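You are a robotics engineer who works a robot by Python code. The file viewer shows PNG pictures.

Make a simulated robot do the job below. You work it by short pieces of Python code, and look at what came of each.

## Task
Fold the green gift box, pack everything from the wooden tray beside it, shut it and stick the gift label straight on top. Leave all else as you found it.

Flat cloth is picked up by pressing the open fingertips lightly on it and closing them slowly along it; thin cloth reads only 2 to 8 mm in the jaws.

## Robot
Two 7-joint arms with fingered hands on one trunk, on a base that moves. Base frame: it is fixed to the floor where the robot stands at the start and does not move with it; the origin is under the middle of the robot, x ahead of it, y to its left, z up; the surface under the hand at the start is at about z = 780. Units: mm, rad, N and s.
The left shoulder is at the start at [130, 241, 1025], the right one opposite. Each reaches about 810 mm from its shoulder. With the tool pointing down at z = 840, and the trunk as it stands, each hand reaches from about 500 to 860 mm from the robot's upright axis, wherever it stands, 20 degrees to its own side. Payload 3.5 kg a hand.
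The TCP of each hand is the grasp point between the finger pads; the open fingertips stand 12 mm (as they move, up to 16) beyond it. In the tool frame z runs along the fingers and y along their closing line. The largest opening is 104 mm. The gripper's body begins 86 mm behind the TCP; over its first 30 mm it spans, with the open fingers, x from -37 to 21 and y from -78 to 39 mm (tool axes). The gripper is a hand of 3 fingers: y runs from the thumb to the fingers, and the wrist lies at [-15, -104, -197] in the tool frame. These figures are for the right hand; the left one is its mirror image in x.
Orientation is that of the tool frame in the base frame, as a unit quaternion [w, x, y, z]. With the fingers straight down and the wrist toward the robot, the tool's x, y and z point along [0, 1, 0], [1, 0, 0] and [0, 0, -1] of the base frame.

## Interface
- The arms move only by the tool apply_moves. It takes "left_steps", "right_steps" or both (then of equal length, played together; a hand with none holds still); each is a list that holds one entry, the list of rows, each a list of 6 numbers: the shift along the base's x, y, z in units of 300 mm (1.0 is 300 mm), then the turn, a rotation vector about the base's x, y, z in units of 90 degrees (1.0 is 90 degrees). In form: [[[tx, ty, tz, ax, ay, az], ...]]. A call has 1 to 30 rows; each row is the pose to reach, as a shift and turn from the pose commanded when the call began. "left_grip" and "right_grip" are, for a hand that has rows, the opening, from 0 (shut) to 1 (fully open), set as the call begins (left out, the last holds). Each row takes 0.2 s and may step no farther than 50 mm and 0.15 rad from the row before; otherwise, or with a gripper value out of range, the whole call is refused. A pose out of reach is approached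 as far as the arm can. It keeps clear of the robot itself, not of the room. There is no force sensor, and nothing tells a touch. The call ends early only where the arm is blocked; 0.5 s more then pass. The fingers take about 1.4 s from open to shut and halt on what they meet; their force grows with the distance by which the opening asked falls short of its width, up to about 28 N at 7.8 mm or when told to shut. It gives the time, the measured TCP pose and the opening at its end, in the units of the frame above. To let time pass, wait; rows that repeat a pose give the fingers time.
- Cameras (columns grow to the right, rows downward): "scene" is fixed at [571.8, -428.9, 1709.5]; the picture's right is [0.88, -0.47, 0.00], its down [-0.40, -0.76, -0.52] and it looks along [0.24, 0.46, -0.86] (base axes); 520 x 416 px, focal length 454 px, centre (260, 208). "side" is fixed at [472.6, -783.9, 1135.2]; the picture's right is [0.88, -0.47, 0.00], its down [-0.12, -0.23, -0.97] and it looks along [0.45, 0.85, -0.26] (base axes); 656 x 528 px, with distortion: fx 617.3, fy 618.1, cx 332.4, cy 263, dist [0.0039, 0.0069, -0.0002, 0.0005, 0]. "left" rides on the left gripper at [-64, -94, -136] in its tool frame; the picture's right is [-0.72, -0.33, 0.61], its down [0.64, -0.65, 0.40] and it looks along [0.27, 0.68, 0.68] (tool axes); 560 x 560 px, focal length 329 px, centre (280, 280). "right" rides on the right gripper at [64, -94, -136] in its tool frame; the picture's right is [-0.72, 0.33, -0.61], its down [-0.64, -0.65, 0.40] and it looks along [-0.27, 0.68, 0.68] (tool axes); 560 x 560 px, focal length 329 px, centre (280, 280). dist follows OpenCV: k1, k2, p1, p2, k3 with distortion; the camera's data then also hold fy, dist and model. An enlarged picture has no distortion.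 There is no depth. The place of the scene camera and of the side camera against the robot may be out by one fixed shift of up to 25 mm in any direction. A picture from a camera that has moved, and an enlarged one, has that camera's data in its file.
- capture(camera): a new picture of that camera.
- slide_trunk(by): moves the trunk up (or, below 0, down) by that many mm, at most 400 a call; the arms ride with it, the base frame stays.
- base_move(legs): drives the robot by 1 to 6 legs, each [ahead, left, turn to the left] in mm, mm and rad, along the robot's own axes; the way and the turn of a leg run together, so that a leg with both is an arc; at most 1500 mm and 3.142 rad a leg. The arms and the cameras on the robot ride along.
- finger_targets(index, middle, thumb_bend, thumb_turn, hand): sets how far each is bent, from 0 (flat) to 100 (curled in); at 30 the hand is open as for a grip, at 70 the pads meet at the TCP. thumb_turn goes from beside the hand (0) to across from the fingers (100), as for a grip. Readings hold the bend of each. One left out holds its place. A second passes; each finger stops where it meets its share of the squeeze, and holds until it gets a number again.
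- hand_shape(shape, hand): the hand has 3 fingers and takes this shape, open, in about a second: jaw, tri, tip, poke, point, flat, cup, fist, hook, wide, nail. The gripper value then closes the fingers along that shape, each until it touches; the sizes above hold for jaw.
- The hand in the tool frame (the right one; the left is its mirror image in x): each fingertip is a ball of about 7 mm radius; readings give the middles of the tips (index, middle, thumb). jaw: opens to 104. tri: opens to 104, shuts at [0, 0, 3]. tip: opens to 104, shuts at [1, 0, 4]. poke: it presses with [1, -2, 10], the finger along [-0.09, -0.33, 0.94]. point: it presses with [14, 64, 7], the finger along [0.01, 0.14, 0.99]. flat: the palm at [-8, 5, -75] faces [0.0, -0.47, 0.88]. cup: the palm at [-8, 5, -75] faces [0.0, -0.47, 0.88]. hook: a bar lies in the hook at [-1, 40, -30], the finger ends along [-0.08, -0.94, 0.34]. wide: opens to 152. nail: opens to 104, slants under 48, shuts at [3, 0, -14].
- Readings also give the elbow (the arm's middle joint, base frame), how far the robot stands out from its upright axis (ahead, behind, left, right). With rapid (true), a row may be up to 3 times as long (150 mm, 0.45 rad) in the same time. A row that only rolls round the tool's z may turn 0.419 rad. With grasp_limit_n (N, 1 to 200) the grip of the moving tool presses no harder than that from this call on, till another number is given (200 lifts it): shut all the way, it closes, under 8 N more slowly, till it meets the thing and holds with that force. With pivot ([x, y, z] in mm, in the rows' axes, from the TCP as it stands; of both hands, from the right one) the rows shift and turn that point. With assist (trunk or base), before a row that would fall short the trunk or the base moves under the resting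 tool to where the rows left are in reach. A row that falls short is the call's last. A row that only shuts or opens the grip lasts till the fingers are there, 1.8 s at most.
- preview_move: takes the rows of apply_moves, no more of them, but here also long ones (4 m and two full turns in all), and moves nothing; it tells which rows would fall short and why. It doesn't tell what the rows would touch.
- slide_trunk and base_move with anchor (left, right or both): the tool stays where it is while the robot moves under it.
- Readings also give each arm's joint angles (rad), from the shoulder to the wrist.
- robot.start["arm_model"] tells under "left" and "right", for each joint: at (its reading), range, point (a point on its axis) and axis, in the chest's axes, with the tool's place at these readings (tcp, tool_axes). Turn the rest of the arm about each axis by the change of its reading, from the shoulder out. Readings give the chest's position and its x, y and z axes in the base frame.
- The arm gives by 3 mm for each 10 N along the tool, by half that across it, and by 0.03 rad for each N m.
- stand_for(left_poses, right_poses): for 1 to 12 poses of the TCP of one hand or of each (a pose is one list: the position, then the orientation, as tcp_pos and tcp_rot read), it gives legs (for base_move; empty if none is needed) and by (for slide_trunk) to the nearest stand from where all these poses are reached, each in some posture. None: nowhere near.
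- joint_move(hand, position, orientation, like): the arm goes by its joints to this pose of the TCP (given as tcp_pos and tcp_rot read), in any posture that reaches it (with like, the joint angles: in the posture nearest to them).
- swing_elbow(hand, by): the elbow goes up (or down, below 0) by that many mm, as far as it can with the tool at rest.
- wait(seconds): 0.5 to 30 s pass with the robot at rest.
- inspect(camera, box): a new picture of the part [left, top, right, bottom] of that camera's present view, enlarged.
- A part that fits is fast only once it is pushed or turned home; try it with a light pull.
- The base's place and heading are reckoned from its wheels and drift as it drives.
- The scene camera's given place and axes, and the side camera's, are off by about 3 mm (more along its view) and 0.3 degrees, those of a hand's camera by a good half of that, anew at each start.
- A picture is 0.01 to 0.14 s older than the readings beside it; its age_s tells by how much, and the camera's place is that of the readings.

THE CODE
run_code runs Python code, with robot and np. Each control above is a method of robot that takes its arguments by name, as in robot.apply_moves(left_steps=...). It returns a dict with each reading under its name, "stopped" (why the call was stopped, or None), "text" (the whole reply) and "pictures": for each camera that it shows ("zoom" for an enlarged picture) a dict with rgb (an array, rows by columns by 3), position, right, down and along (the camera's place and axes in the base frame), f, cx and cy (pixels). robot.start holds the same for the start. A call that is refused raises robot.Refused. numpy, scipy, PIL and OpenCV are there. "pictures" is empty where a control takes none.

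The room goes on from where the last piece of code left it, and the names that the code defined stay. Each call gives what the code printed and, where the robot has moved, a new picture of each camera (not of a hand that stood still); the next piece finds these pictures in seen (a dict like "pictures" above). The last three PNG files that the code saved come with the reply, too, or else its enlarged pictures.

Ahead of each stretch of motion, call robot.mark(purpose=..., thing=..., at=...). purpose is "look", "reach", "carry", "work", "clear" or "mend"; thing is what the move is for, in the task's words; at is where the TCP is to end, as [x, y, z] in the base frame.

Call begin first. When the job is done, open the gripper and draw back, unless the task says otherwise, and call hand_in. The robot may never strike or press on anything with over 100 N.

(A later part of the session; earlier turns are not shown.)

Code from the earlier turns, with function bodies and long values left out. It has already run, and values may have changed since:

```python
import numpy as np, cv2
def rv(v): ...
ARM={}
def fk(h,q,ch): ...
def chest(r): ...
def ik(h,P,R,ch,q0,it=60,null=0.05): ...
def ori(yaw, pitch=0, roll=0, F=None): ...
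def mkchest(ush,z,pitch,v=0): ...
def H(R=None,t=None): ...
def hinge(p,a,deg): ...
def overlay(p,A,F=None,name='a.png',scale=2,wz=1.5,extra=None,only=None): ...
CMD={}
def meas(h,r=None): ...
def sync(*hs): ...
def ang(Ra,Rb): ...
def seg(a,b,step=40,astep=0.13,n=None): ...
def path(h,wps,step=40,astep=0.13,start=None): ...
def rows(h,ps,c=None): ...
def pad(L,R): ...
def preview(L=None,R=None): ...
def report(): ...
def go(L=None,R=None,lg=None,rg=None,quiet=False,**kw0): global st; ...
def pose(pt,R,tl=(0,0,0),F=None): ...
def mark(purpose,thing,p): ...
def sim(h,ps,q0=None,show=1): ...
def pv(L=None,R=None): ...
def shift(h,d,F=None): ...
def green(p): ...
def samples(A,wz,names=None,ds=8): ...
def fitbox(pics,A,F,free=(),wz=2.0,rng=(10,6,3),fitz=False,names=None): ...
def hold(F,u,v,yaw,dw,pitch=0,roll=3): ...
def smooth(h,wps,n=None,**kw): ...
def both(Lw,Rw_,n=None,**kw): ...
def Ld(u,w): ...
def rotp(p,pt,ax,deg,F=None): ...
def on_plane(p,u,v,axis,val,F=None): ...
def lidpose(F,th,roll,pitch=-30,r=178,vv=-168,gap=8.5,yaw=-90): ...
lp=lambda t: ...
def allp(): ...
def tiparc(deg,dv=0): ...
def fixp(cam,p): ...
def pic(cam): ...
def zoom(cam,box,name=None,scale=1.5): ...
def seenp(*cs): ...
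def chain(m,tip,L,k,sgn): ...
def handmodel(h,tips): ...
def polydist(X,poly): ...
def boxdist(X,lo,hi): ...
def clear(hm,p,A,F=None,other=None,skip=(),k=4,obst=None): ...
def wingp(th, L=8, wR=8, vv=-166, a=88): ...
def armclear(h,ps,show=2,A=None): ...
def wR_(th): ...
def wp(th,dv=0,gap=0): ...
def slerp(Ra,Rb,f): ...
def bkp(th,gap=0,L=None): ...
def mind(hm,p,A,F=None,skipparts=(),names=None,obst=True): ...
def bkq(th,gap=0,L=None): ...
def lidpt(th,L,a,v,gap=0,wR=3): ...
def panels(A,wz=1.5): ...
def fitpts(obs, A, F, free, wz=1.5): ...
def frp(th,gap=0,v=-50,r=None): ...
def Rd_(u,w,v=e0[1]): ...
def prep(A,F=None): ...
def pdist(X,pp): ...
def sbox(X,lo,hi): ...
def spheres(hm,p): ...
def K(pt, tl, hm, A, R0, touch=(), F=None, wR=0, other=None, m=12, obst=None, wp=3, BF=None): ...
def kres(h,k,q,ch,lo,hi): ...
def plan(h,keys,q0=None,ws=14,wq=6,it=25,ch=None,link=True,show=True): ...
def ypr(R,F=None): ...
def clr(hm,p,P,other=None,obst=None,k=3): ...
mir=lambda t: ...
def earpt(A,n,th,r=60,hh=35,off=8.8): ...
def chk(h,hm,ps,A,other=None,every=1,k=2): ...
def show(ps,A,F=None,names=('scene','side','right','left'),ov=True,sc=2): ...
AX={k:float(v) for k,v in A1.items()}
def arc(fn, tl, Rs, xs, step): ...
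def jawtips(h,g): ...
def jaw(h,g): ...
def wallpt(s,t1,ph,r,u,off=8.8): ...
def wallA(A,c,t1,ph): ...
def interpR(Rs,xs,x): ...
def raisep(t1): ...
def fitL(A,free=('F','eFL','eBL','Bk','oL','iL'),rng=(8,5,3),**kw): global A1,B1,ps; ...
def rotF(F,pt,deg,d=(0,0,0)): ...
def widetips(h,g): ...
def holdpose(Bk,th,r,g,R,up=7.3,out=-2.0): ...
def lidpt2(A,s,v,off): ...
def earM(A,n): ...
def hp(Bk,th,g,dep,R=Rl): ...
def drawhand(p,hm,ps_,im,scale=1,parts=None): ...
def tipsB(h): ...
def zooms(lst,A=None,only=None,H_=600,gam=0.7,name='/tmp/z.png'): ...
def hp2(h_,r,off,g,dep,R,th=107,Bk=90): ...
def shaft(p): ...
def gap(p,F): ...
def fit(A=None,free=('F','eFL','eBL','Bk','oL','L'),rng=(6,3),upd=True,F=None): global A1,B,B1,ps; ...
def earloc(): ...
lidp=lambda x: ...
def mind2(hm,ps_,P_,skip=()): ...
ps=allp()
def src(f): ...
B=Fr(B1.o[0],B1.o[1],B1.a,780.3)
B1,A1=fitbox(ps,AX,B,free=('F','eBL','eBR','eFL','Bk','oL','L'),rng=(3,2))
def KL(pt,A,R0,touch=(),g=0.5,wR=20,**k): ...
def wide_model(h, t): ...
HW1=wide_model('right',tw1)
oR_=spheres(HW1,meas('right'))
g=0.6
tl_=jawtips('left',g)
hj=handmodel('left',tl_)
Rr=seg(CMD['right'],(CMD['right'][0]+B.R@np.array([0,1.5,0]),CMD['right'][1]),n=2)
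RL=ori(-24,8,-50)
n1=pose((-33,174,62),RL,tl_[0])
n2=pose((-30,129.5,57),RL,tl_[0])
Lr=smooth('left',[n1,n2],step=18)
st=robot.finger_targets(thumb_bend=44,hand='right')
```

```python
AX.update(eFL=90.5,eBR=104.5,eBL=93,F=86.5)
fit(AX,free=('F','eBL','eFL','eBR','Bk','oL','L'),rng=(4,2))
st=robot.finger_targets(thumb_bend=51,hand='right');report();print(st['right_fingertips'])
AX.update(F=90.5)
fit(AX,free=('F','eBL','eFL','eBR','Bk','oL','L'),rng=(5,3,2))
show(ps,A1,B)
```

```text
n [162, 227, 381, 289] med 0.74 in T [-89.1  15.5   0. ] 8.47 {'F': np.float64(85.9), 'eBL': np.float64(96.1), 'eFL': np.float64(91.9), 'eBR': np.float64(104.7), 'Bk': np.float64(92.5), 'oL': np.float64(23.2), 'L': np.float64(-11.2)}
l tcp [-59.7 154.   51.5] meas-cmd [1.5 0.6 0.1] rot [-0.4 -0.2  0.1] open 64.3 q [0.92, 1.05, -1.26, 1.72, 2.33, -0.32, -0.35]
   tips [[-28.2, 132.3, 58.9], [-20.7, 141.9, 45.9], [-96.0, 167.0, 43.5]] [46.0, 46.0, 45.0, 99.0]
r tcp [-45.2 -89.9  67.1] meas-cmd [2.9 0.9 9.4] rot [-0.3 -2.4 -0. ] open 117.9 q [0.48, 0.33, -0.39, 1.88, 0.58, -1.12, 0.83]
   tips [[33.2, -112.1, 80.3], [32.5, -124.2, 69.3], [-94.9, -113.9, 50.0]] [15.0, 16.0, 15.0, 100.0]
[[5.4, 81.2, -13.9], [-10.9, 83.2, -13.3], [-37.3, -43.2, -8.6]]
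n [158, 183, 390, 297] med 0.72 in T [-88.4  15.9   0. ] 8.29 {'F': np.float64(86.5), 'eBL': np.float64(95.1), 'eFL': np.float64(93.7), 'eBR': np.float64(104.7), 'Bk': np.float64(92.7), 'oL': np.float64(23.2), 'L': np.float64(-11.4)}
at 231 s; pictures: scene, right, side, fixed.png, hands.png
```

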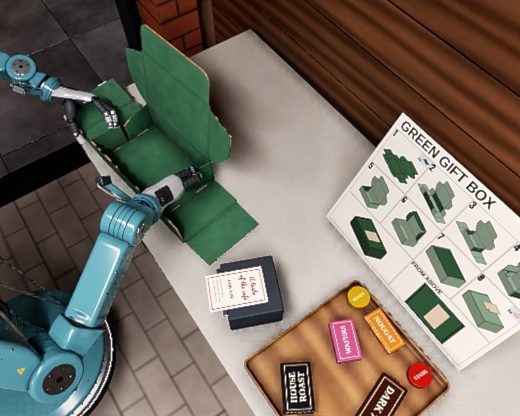

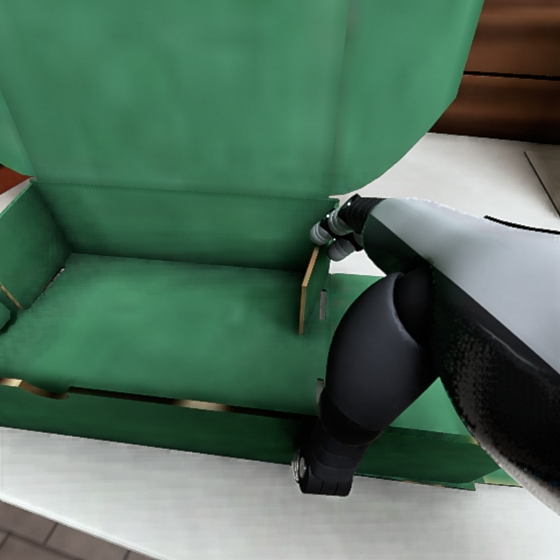

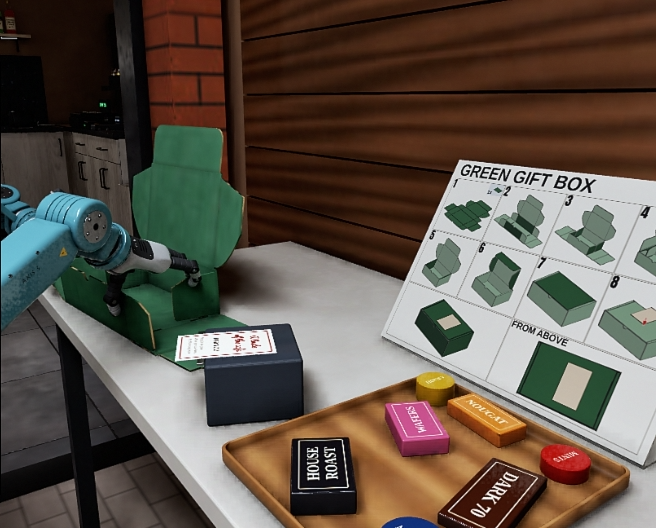

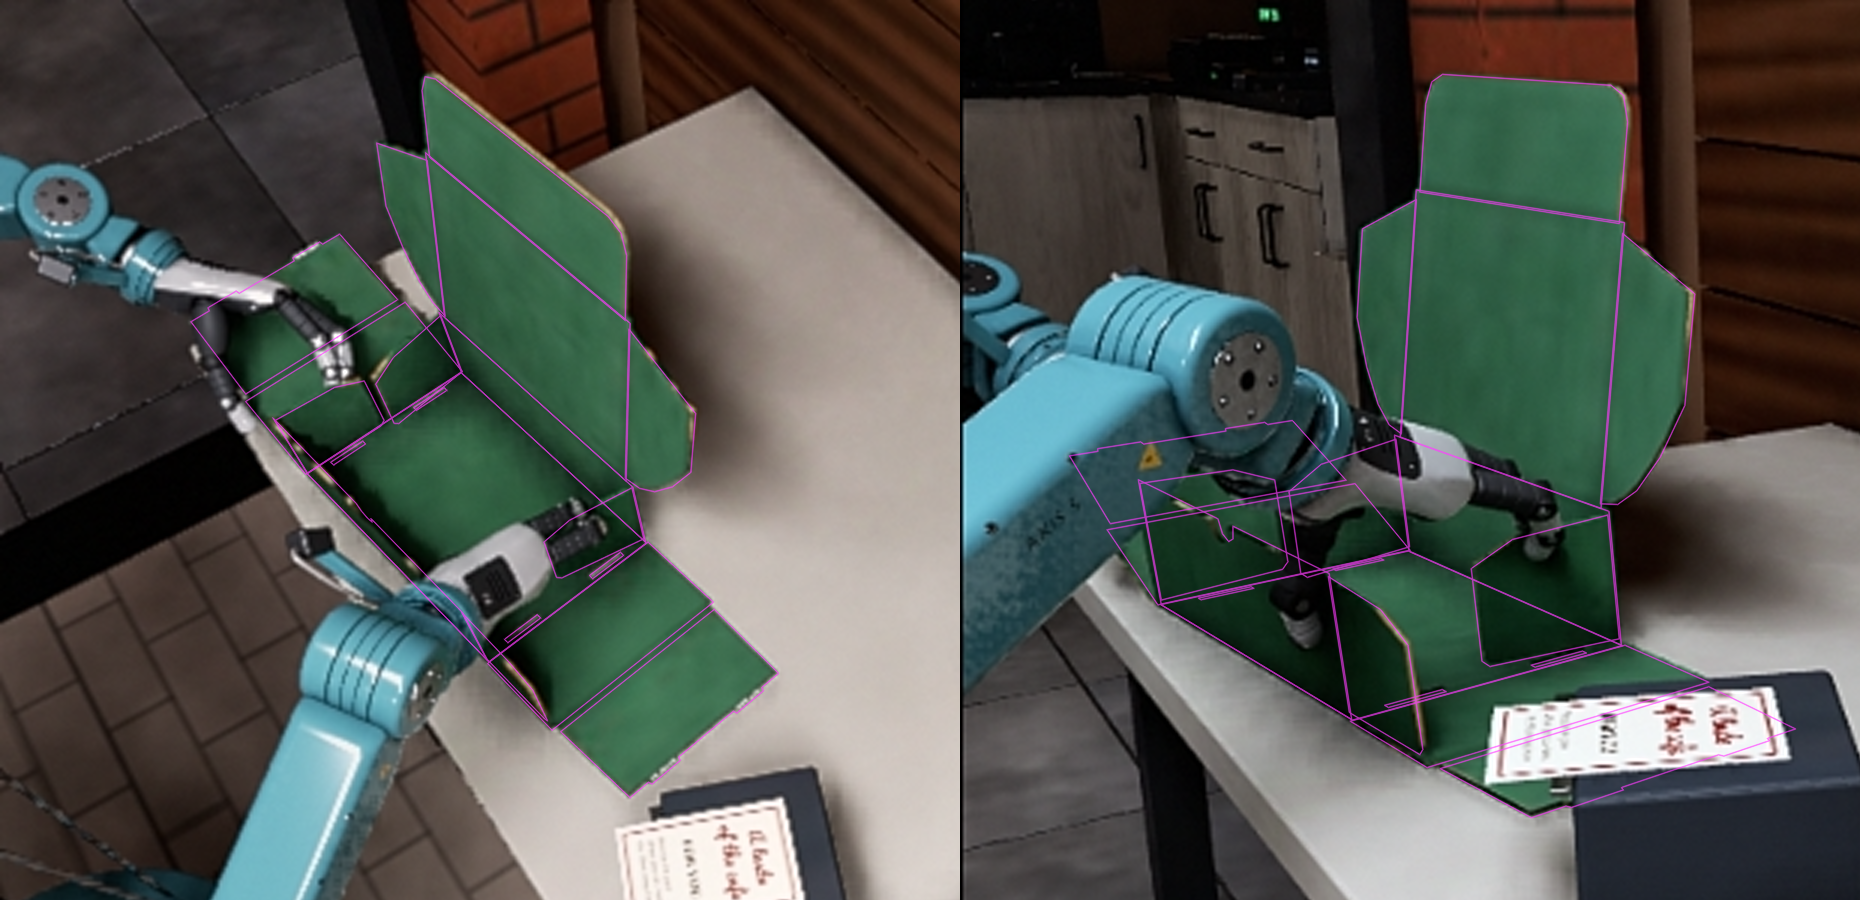

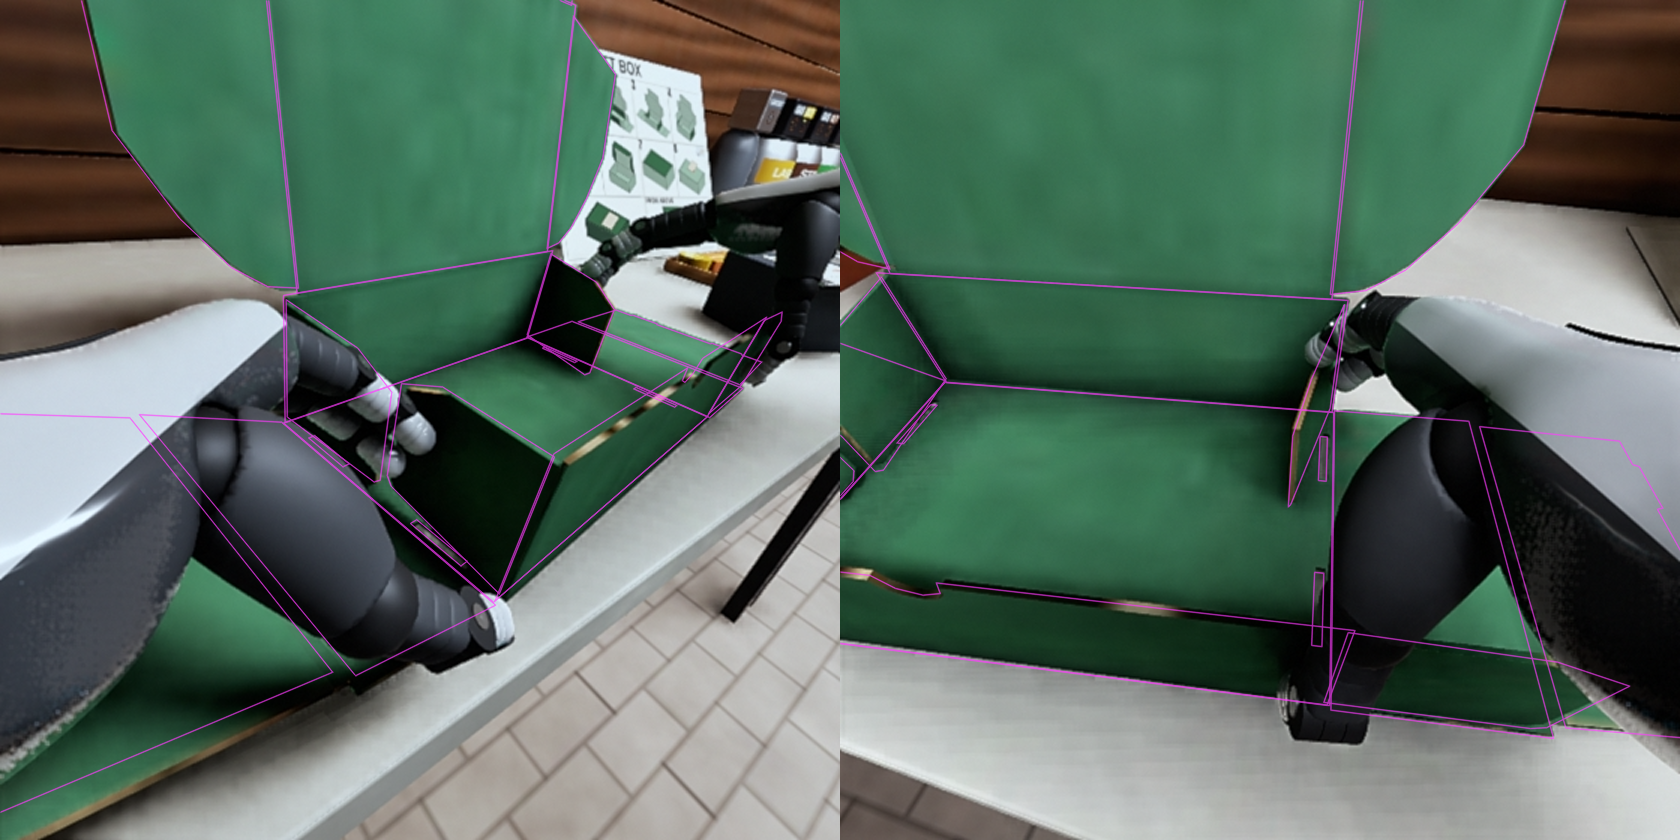

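```python
cr=CMD['right'];fr_=np.array(st['right_fingertips'][0]);pi_=B.l(cr[0]+cr[1]@fr_);print(pi_,ypr(cr[1]))
y_=ypr(cr[1])
r1=pose(pi_+[0.8,-0.5,0.5],rv(B.R@np.array([0,-np.radians(9),0]))@cr[1],fr_)
print(ypr(r1[1]),np.round(B.l(r1[0]+np.array(st['right_fingertips'])@r1[1].T),1))
Rr=[pose(pi_+np.array([0.8,-0.5,0.5])*k/4,rv(B.R@np.array([0,-np.radians(9*k/4),0]))@cr[1],fr_) for k in range(1,5)]
print(pv(R=Rr))
mark('work','front wall of the gift box',r1)
go(R=Rr);print(st['right_fingertips'])
fit(AX,free=('F','eBL','eFL','eBR','Bk','L'),rng=(4,3,2))
zs=zooms([('left',[170,180,400,410]),('right',[0,170,400,520]),('left',[360,130,560,300])],A=A1,H_=620,gam=0.6)
```

```text
[  30.51372043 -113.18522053   67.55264704] [-12, -3, 40]
[-12, 6, 42] [[  31.3 -113.7   68.1]
 [  31.9 -125.8   57. ]
 [ -92.4 -115.8   23.2]]
ok
["right joints allow a turn about the tool's z of: [1.571, -0.524]"]
l tcp [-60.8 153.5  51.5] meas-cmd [1.5 0.6 0.1] rot [-0.3 -0.1  0.1] open 63.7 q [0.92, 1.05, -1.26, 1.72, 2.33, -0.32, -0.35]
   tips [[-29.3, 131.9, 58.7], [-21.8, 141.5, 45.7], [-97.2, 166.4, 43.6]] [46.0, 46.0, 45.0, 99.0]
r tcp [-45.1 -92.5  53.4] meas-cmd [ 0.1 -0.7  7.4] rot [-0.5 -2.  -0.3] open 117.7 q [0.38, 0.34, -0.38, 1.88, 0.53, -0.91, 0.75]
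   tips [[32.6, -115.4, 78.8], [31.4, -126.8, 67.3], [-90.8, -119.1, 29.8]] [14.0, 16.0, 11.0, 100.0]
[[5.3, 83.5, -14.3], [-10.9, 83.2, -13.3], [-38.8, -41.7, -10.4]]
n [141, 230, 389, 319] med 0.78 in T [-90.6  15.6   0. ] 8.62 {'F': np.float64(88.6), 'eBL': np.float64(94.3), 'eFL': np.float64(88.2), 'eBR': np.float64(102.8), 'Bk': np.float64(92.7), 'L': np.float64(-12.0)}
at 232 s; pictures: scene, right, side, z.png
```

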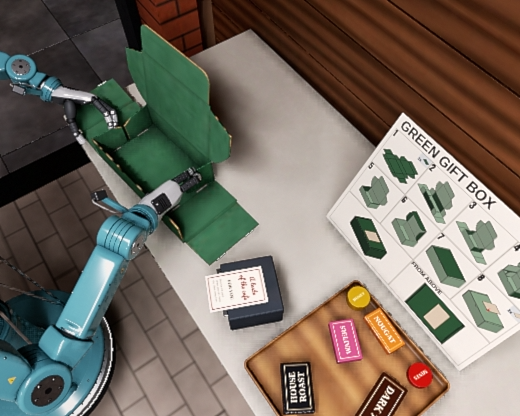

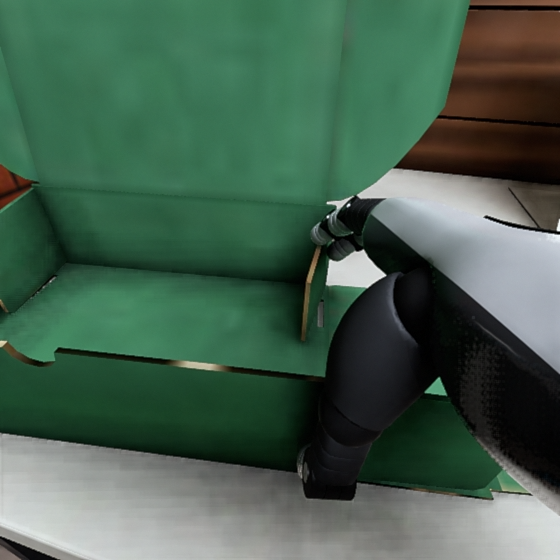

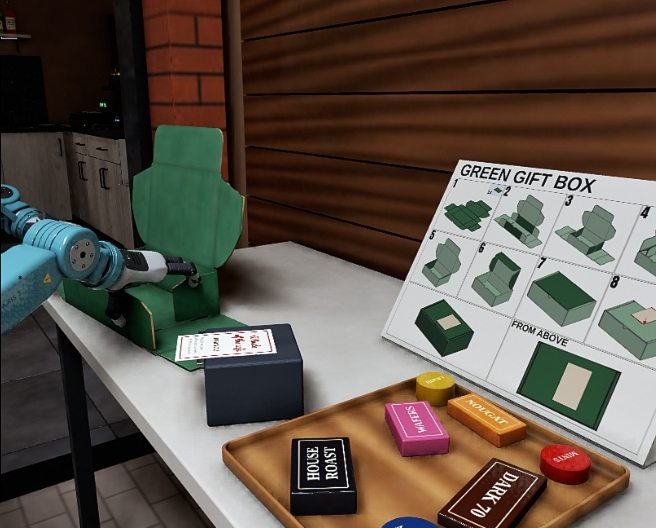

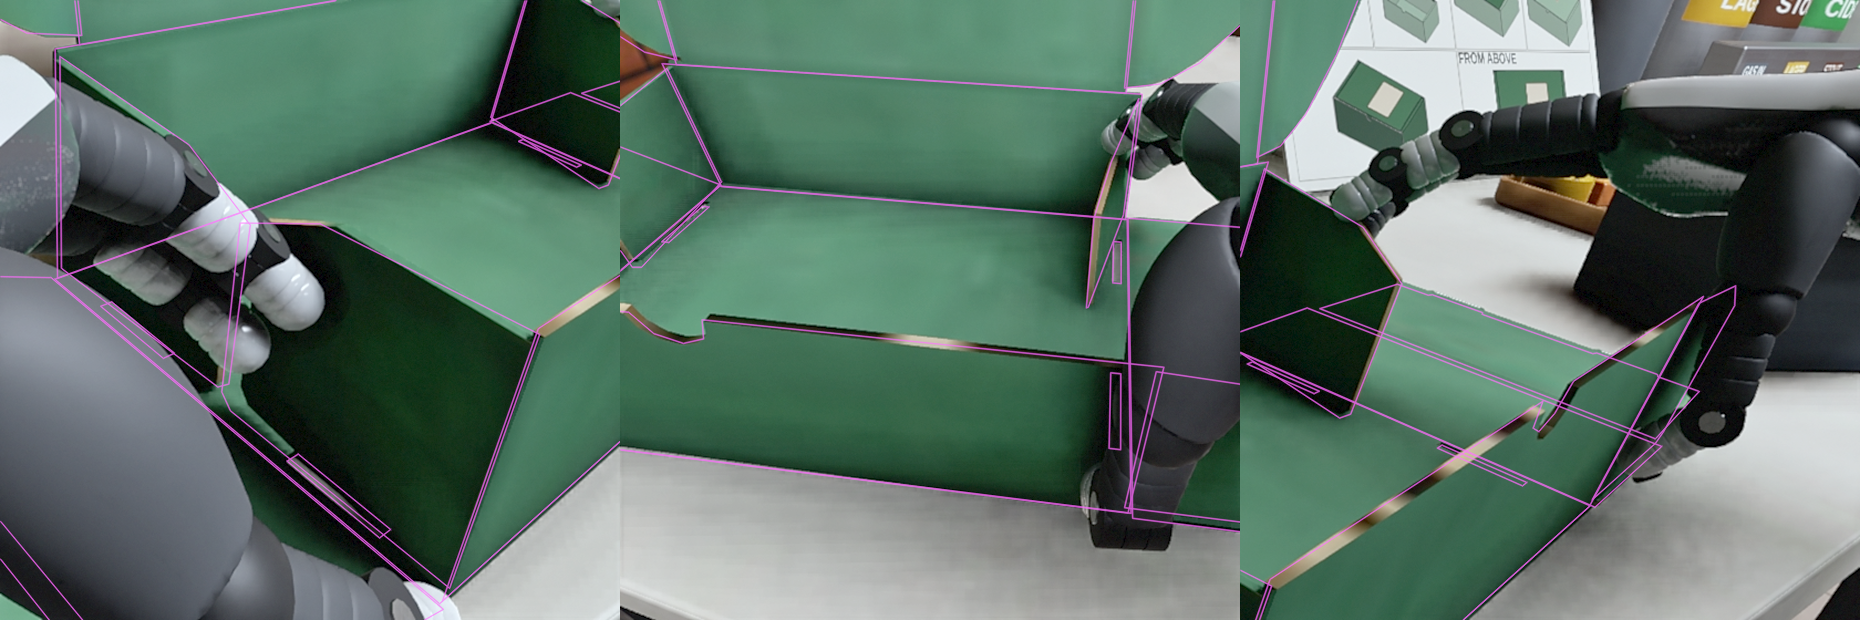

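```python
print(np.round(ARM['left']['rg'],2).tolist())
AX.update(F=88.5,eFL=88,eBL=93,eBR=103,Bk=91.8,L=-11,oL=21.5)
HRh=wide_model('right',st['right_fingertips']);oR_=spheres(HRh,meas('right'))
def jaw(h,g):
    t=jawtips(h,g);return wide_model(h,t),(t[0]+t[1])/2,t[2]
def KL(pt,A,R0,touch=(),g=0.5,wR=20,**k):
    h_,f_,t_=jaw('left',g);return K(pt,f_,h_,A,R0,touch=touch,wR=wR,other=oR_,**k)
g=0.65
kl=[KL((-25,180,72),AX,ori(-24,8,-52),g=g),KL((-15,303,85),AX,ori(-28,10,-60),g=g),KL((-8,303,36),AX,ori(-28,14,-68),g=g),
    KL(wallpt(1,21.5,0,62,-3,15),AX,ori(-30,20,-70),('iL',),g=g,m=8)]
for t1,r,R0 in((42,60,ori(-35,35,-55)),(65,58,ori(-50,45,-38)),(90,58,ori(-65,50,-22))): kl.append(KL(wallpt(1,t1,0,r,8,11),{**AX,'oL':t1},R0,('iL',),g=g))
for ph,r,g_,R0 in((45,50,g,ori(-75,48,-10)),(90,47,g,ori(-84,38,0)),(135,44,0.4,ori(-86,16,0)),(178,41,0.1,ori(-86,0,0))):
    kl.append(KL(wallpt(1,90,ph,r,8),wallA(AX,'L',90,ph),R0,('iL',),g=g_,wR=100))
pl=plan('left',kl)
```

```text
[[-1.15, 2.97], [-0.4, 2.57], [-2.57, 2.57], [0.03, 2.51], [-2.86, 2.86], [-2.01, 2.01], [-3.0, 3.0]]
0 [-25. 180.  72.] ypr [-28, 10, -57] e0 [ 0.5  1.  -0.6  1.6  2.3 -0.8 -0.4] iL/th2:18 oL/th3:26 eFL/idx3:42
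1 [-15. 303.  85.] ypr [-28, 11, -60] e0 [ 0.4  1.  -0.3  1.2  2.4 -1.2 -0.6] iL/mid3:21 table/th3:67 oL/mid3:105
2 [ -8. 303.  36.] ypr [-26, 15, -64] e0 [ 0.5  0.8 -0.3  0.9  2.3 -1.4 -0.8] table/th3:17 iL/idx3:19 oL/idx3:90
3 [ -3. 271.  42.] ypr [-27, 21, -67] e0 [ 0.6  0.6 -0.2  0.8  2.2 -1.5 -0.9] iL/idx2:-4 table/th3:7 oL/idx3:61
4 [  8. 243.  91.] ypr [-34, 35, -58] e0 [ 0.6  0.6 -0.1  0.9  2.2 -1.5 -1. ] iL/idx3:-3 table/th3:38 oL/mid3:56
5 [  8. 198. 127.] ypr [-48, 44, -42] e0 [ 0.6  0.5 -0.1  1.1  2.1 -1.4 -1. ] iL/idx3:-1 oL/mid3:53 wL/mid2:60
6 [  8. 139. 146.] ypr [-62, 48, -25] e0 [ 0.6  0.4 -0.1  1.3  1.9 -1.4 -1.1] iL/idx3:1 oL/th3:51 eFL/th3:53
7 [  8.  96. 129.] ypr [-75, 48, -10] e0 [ 0.6  0.4 -0.1  1.3  1.8 -1.3 -1.3] iL/mid3:-0 oL/th3:14 eFL/th3:17
8 [ 8. 76. 95.] ypr [-84, 36, 0] e1 [ 0.7  0.4 -0.2  1.3  1.6 -1.3 -1.3] iL/mid3:-0 oL/th3:7 eFL/th3:10
9 [ 8. 85. 59.] ypr [-87, 17, 0] e3 [ 0.8  0.4 -0.4  1.3  1.4 -1.3 -1.1] oL/th2:-1 iL/mid3:-0 eFL/th2:3
10 [  8. 111.  41.] ypr [-87, 5, 0] e3 [ 0.9  0.4 -0.6  1.3  1.3 -1.4 -1. ] oL/th2:-3 iL/mid3:-0 eBL/mid3:1
at 232 s; pictures: none, as the robot has not moved
```

```python
def wallpose(s,h,t1,ph,r,u,R,g,gap=0):
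    # finger pads' middle over (r,u) on the inner wall, the nearest finger just touching
    hm_,f_,t_=jaw(h,g);p=pose(wallpt(s,t1,ph,r,u,8.8),R,f_)
    a=wallpt(s,t1,ph,r,u,0);n=wallpt(s,t1,ph,r,u,1)-a;e=wallpt(s,t1,ph,r+1,u,0)-a
    X,rr=spheres(hm_,p);X=B.l(X);m=np.array([x in('idx3','mid3') for x in hm_[2]])
    d=((X-a)@n-rr-1.5)[m&((X-a)@e+r<82)].min()
    return (p[0]+B.R@n*(gap-d),R)
hj,fj,tj=jaw('left',g)
w=[pose((-25,178,70),ori(-26,9,-54),fj),pose((-18,265,95),ori(-28,10,-58),fj),pose((-14,303,78),ori(-28,11,-61),fj),pose((-8,303,38),ori(-27,14,-65),fj),pose((-3,274,37),ori(-27,17,-67),fj)]
L1=smooth('left',w,step=36)
chk('left',hj,L1,AX)
ts=[21.5,42,65,90];Rs=[ori(-27,18,-67),ori(-34,34,-58),ori(-48,44,-42),ori(-62,48,-25)]
def Rat(x,xs,Rs):
    f=np.interp(x,xs,np.arange(len(xs)));i=min(int(f),len(xs)-2);return slerp(Rs[i],Rs[i+1],f-i)
def raisep(t1): return wallpose(1,'left',t1,0,np.interp(t1,[21,90],[63,58]),np.interp(t1,[21,50],[-3,8]),Rat(t1,ts,Rs),g)
L2=[raisep(t) for t in(23,29,35,41,47,52)]
for t,p_ in zip((23,29,35,41,47,52),L2): print(t,np.round(B.l(p_[0]+p_[1]@fj)),clr(hj,p_,prep({**AX,'oL':t})))
print(pv(L1+L2))
```

```text
l 0 [-60. 173.  59.] eFL/idx3:12 oL/th3:18
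  l 1 [-59. 205.  71.] iL/th2:19 oL/mid3:28
  l 2 [-57. 238.  80.] iL/th2:15 oL/mid3:37
  l 3 [-54. 271.  89.] iL/th3:14 oL/mid3:62
  l 4 [-50. 305.  86.] iL/mid3:10 table/th3:68
  l 5 [-46. 325.  60.] iL/idx3:13 table/th3:45
  l 6 [-39. 312.  32.] iL/idx3:9 table/th3:11
  l 7 [-37. 297.  30.] iL/idx2:1 table/th3:8
23 [ -2. 272.  42.] iL/idx2:-0 table/th3:10 oL/idx3:62
29 [  0. 266.  58.] iL/idx2:-0 table/th3:19 oL/mid3:61
35 [  2. 257.  74.] iL/idx2:-0 table/th3:29 oL/mid3:59
41 [  5. 248.  88.] iL/idx3:-0 table/th3:37 oL/mid3:58
47 [  7. 238. 100.] iL/idx3:0 table/th3:45 oL/mid3:57
52 [  8. 228. 109.] iL/idx3:0 table/th3:52 oL/mid3:56
ok
at 232 s; pictures: scene, side
```

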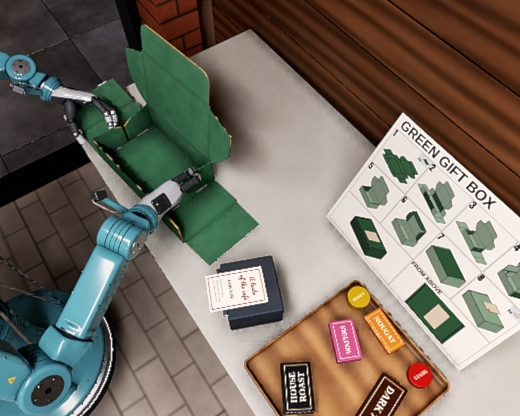

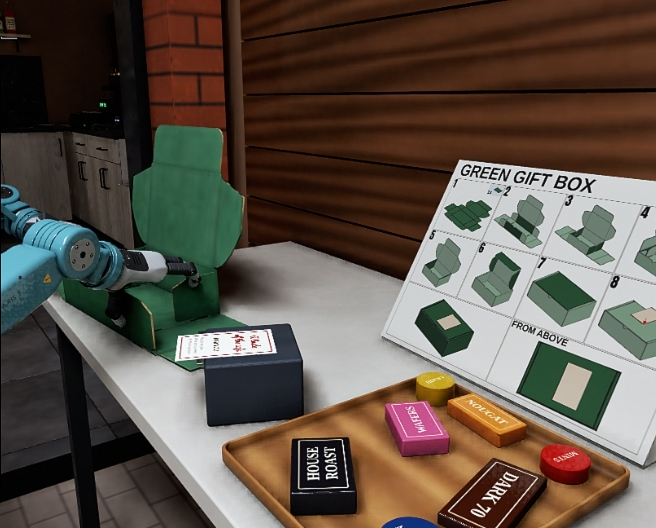

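```python
w=[pose((-25,178,72),ori(-26,9,-54),fj),pose((-18,270,98),ori(-28,10,-58),fj),pose((-14,305,84),ori(-28,11,-61),fj),pose((-10,306,48),ori(-27,13,-65),fj)]
L1=smooth('left',w,step=32)
chk('left',hj,L1,AX)
mark('reach','left side wall of the gift box',L1[-1])
go(L1,lg=g)
fit({**AX,'eFL':82},free=('F','eBL','eFL','eBR','Bk','L','oL'),rng=(6,3,2))
show(ps,A1,B)
```

```text
l 0 [-60. 170.  59.] eFL/idx3:10 oL/th3:19
  l 1 [-60. 199.  70.] iL/th3:21 oL/th3:25
  l 2 [-58. 228.  79.] iL/th2:18 oL/mid3:34
  l 3 [-55. 258.  87.] iL/th3:14 oL/mid3:53
  l 4 [-53. 288.  93.] iL/mid3:19 table/th3:76
  l 5 [-49. 317.  85.] iL/mid3:15 table/th3:68
  l 6 [-46. 329.  58.] iL/idx3:15 table/th3:44
  l 7 [-44. 329.  44.] iL/idx3:16 table/th3:31
["left joints allow a turn about the tool's z of: [0.175, -2.618]"]
l tcp [-43.  331.5  44.9] meas-cmd [1.1 2.3 1.1] rot [-0.4  0.  -0.3] open 70.3 q [0.61, 0.86, -0.51, 0.87, 2.48, -1.36, -0.78]
   tips [[-10.7, 308.1, 58.1], [-4.9, 313.5, 42.9], [-80.7, 347.1, 34.5]] [43.0, 44.0, 43.0, 99.0]
r tcp [-43.1 -92.2  53.3] meas-cmd [ 0.4 -0.7  7.3] rot [-0.6 -2.  -0.3] open 117.6 q [0.38, 0.34, -0.38, 1.88, 0.53, -0.9, 0.75]
   tips [[34.4, -115.6, 78.8], [33.1, -127.0, 67.4], [-88.9, -118.5, 29.7]] [14.0, 16.0, 11.0, 100.0]
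n [143, 399, 396, 312] med 0.7 in T [-89.3  17.   -0. ] 8.45 {'F': np.float64(87.0), 'eBL': np.float64(87.6), 'eFL': np.float64(64.9), 'eBR': np.float64(101.8), 'Bk': np.float64(93.1), 'L': np.float64(-12.4), 'oL': np.float64(19.0)}
at 235 s; pictures: scene, left, side, fixed.png, hands.png
```

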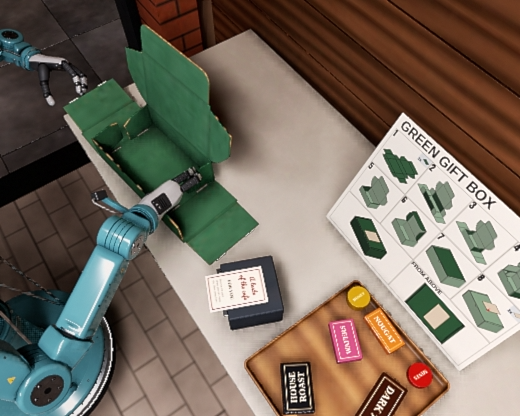

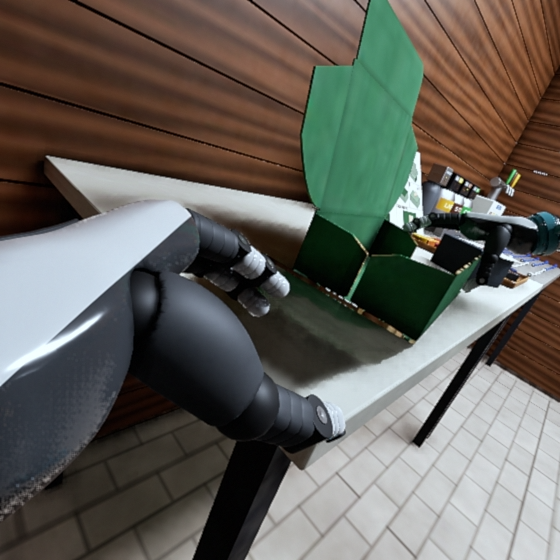

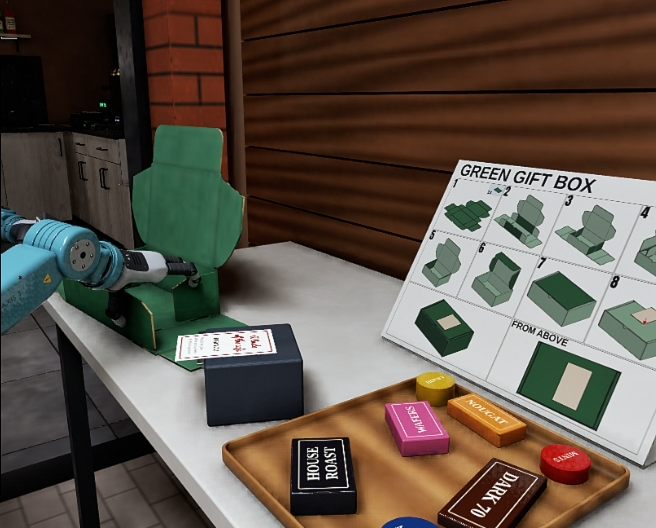

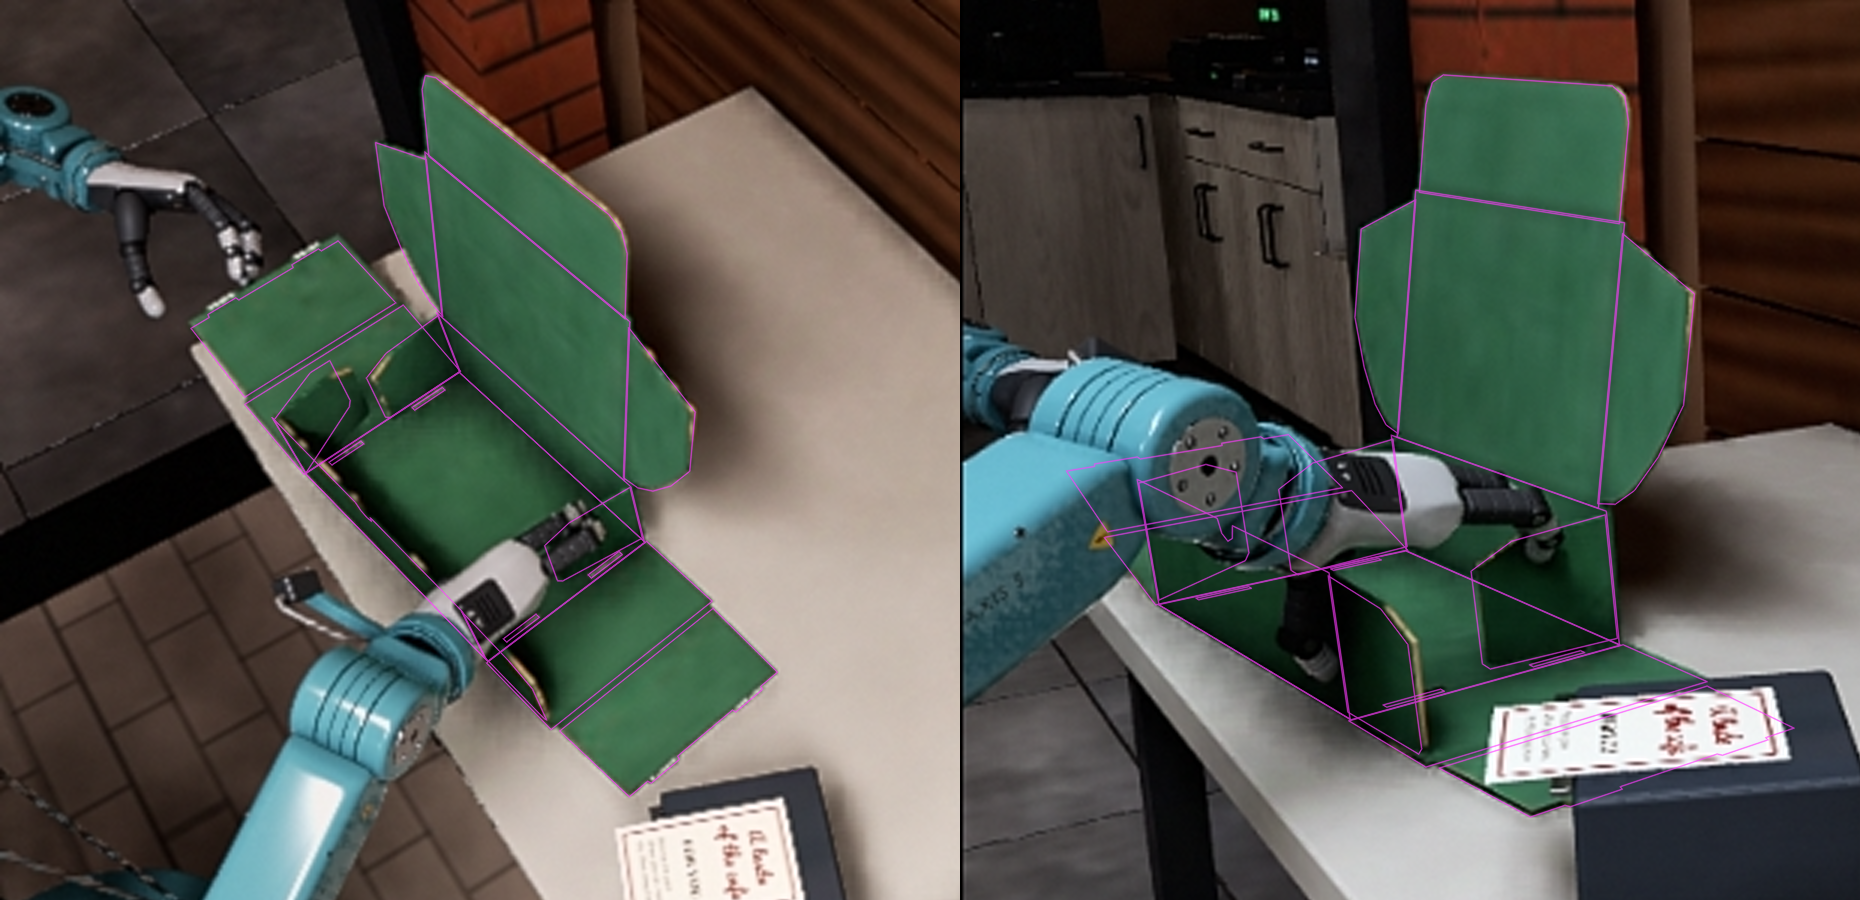

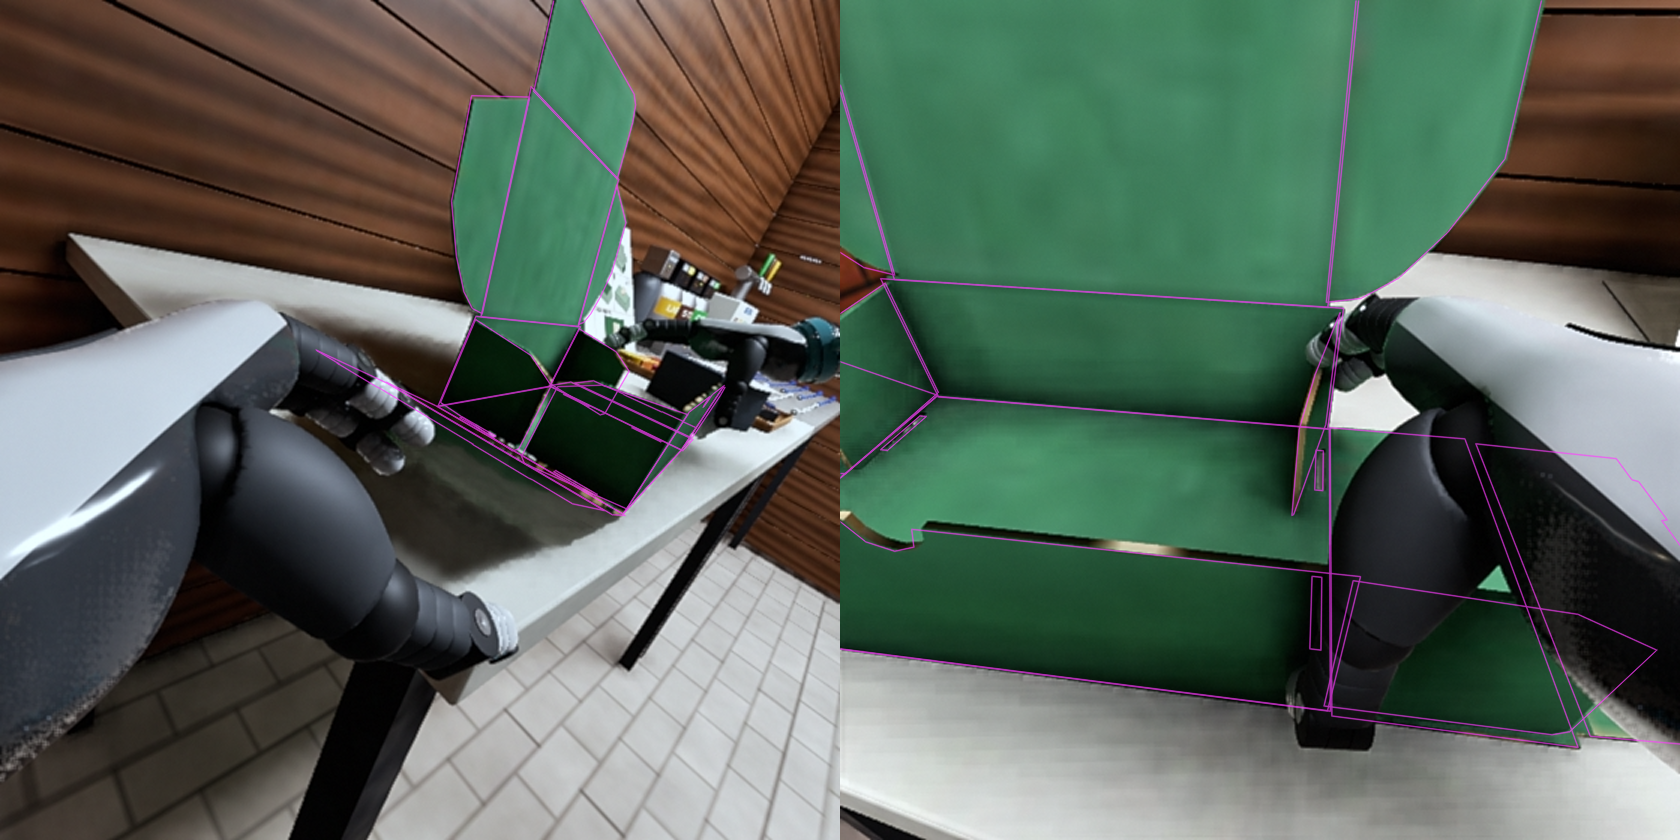

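```python
AX.update(F=88.5,eFL=82,eBL=90,eBR=102,Bk=92,L=-11.3,oL=22)
fit(AX,free=('F','Bk','L'),rng=(3,2))
w=[pose((-7,298,35),ori(-27,14,-66),fj),pose((-3,274,36),ori(-27,17,-67),fj)]
L1=path('left',w,step=16)
L2=[raisep(t) for t in(24,29,34,40,46,52)]
mark('work','left side wall of the gift box',L2[-1])
go(L1+L2)
fit({**AX,'oL':52,'eFL':86},free=('F','Bk','L','oL','iL'),rng=(5,3,2))
show(ps,A1,B)
```

```text
n [144, 376, 398, 313] med 0.71 in T [-89.4  16.8  -0. ] 8.46 {'F': np.float64(87.5), 'Bk': np.float64(92.8), 'L': np.float64(-12.0)}
["left joints allow a turn about the tool's z of: [0.349, -3.316]"]
l tcp [-15.9 253.5  88.8] meas-cmd [ 1.4 -0.1  0.4] rot [ 0.1 -0.  -0.3] open 69.1 q [0.66, 0.73, -0.44, 0.99, 2.46, -1.33, -1.13]
   tips [[4.4, 229.1, 115.6], [16.3, 232.2, 105.6], [-42.3, 271.4, 61.3]] [44.0, 44.0, 43.0, 99.0]
r tcp [-43.8 -92.   54.1] meas-cmd [0.8 0.6 8.1] rot [-0.5 -1.9 -0.3] open 117.7 q [0.38, 0.34, -0.38, 1.87, 0.53, -0.9, 0.75]
   tips [[33.8, -115.2, 79.5], [32.5, -126.6, 68.0], [-89.6, -118.4, 30.5]] [13.0, 16.0, 11.0, 100.0]
n [145, 255, 387, 347] med 0.69 in T [-88.6  16.2   0. ] 8.5 {'F': np.float64(86.3), 'Bk': np.float64(92.9), 'L': np.float64(-12.1), 'oL': np.float64(52.1), 'iL': np.float64(-1.0)}
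at 238 s; pictures: scene, left, side, fixed.png, hands.png
```

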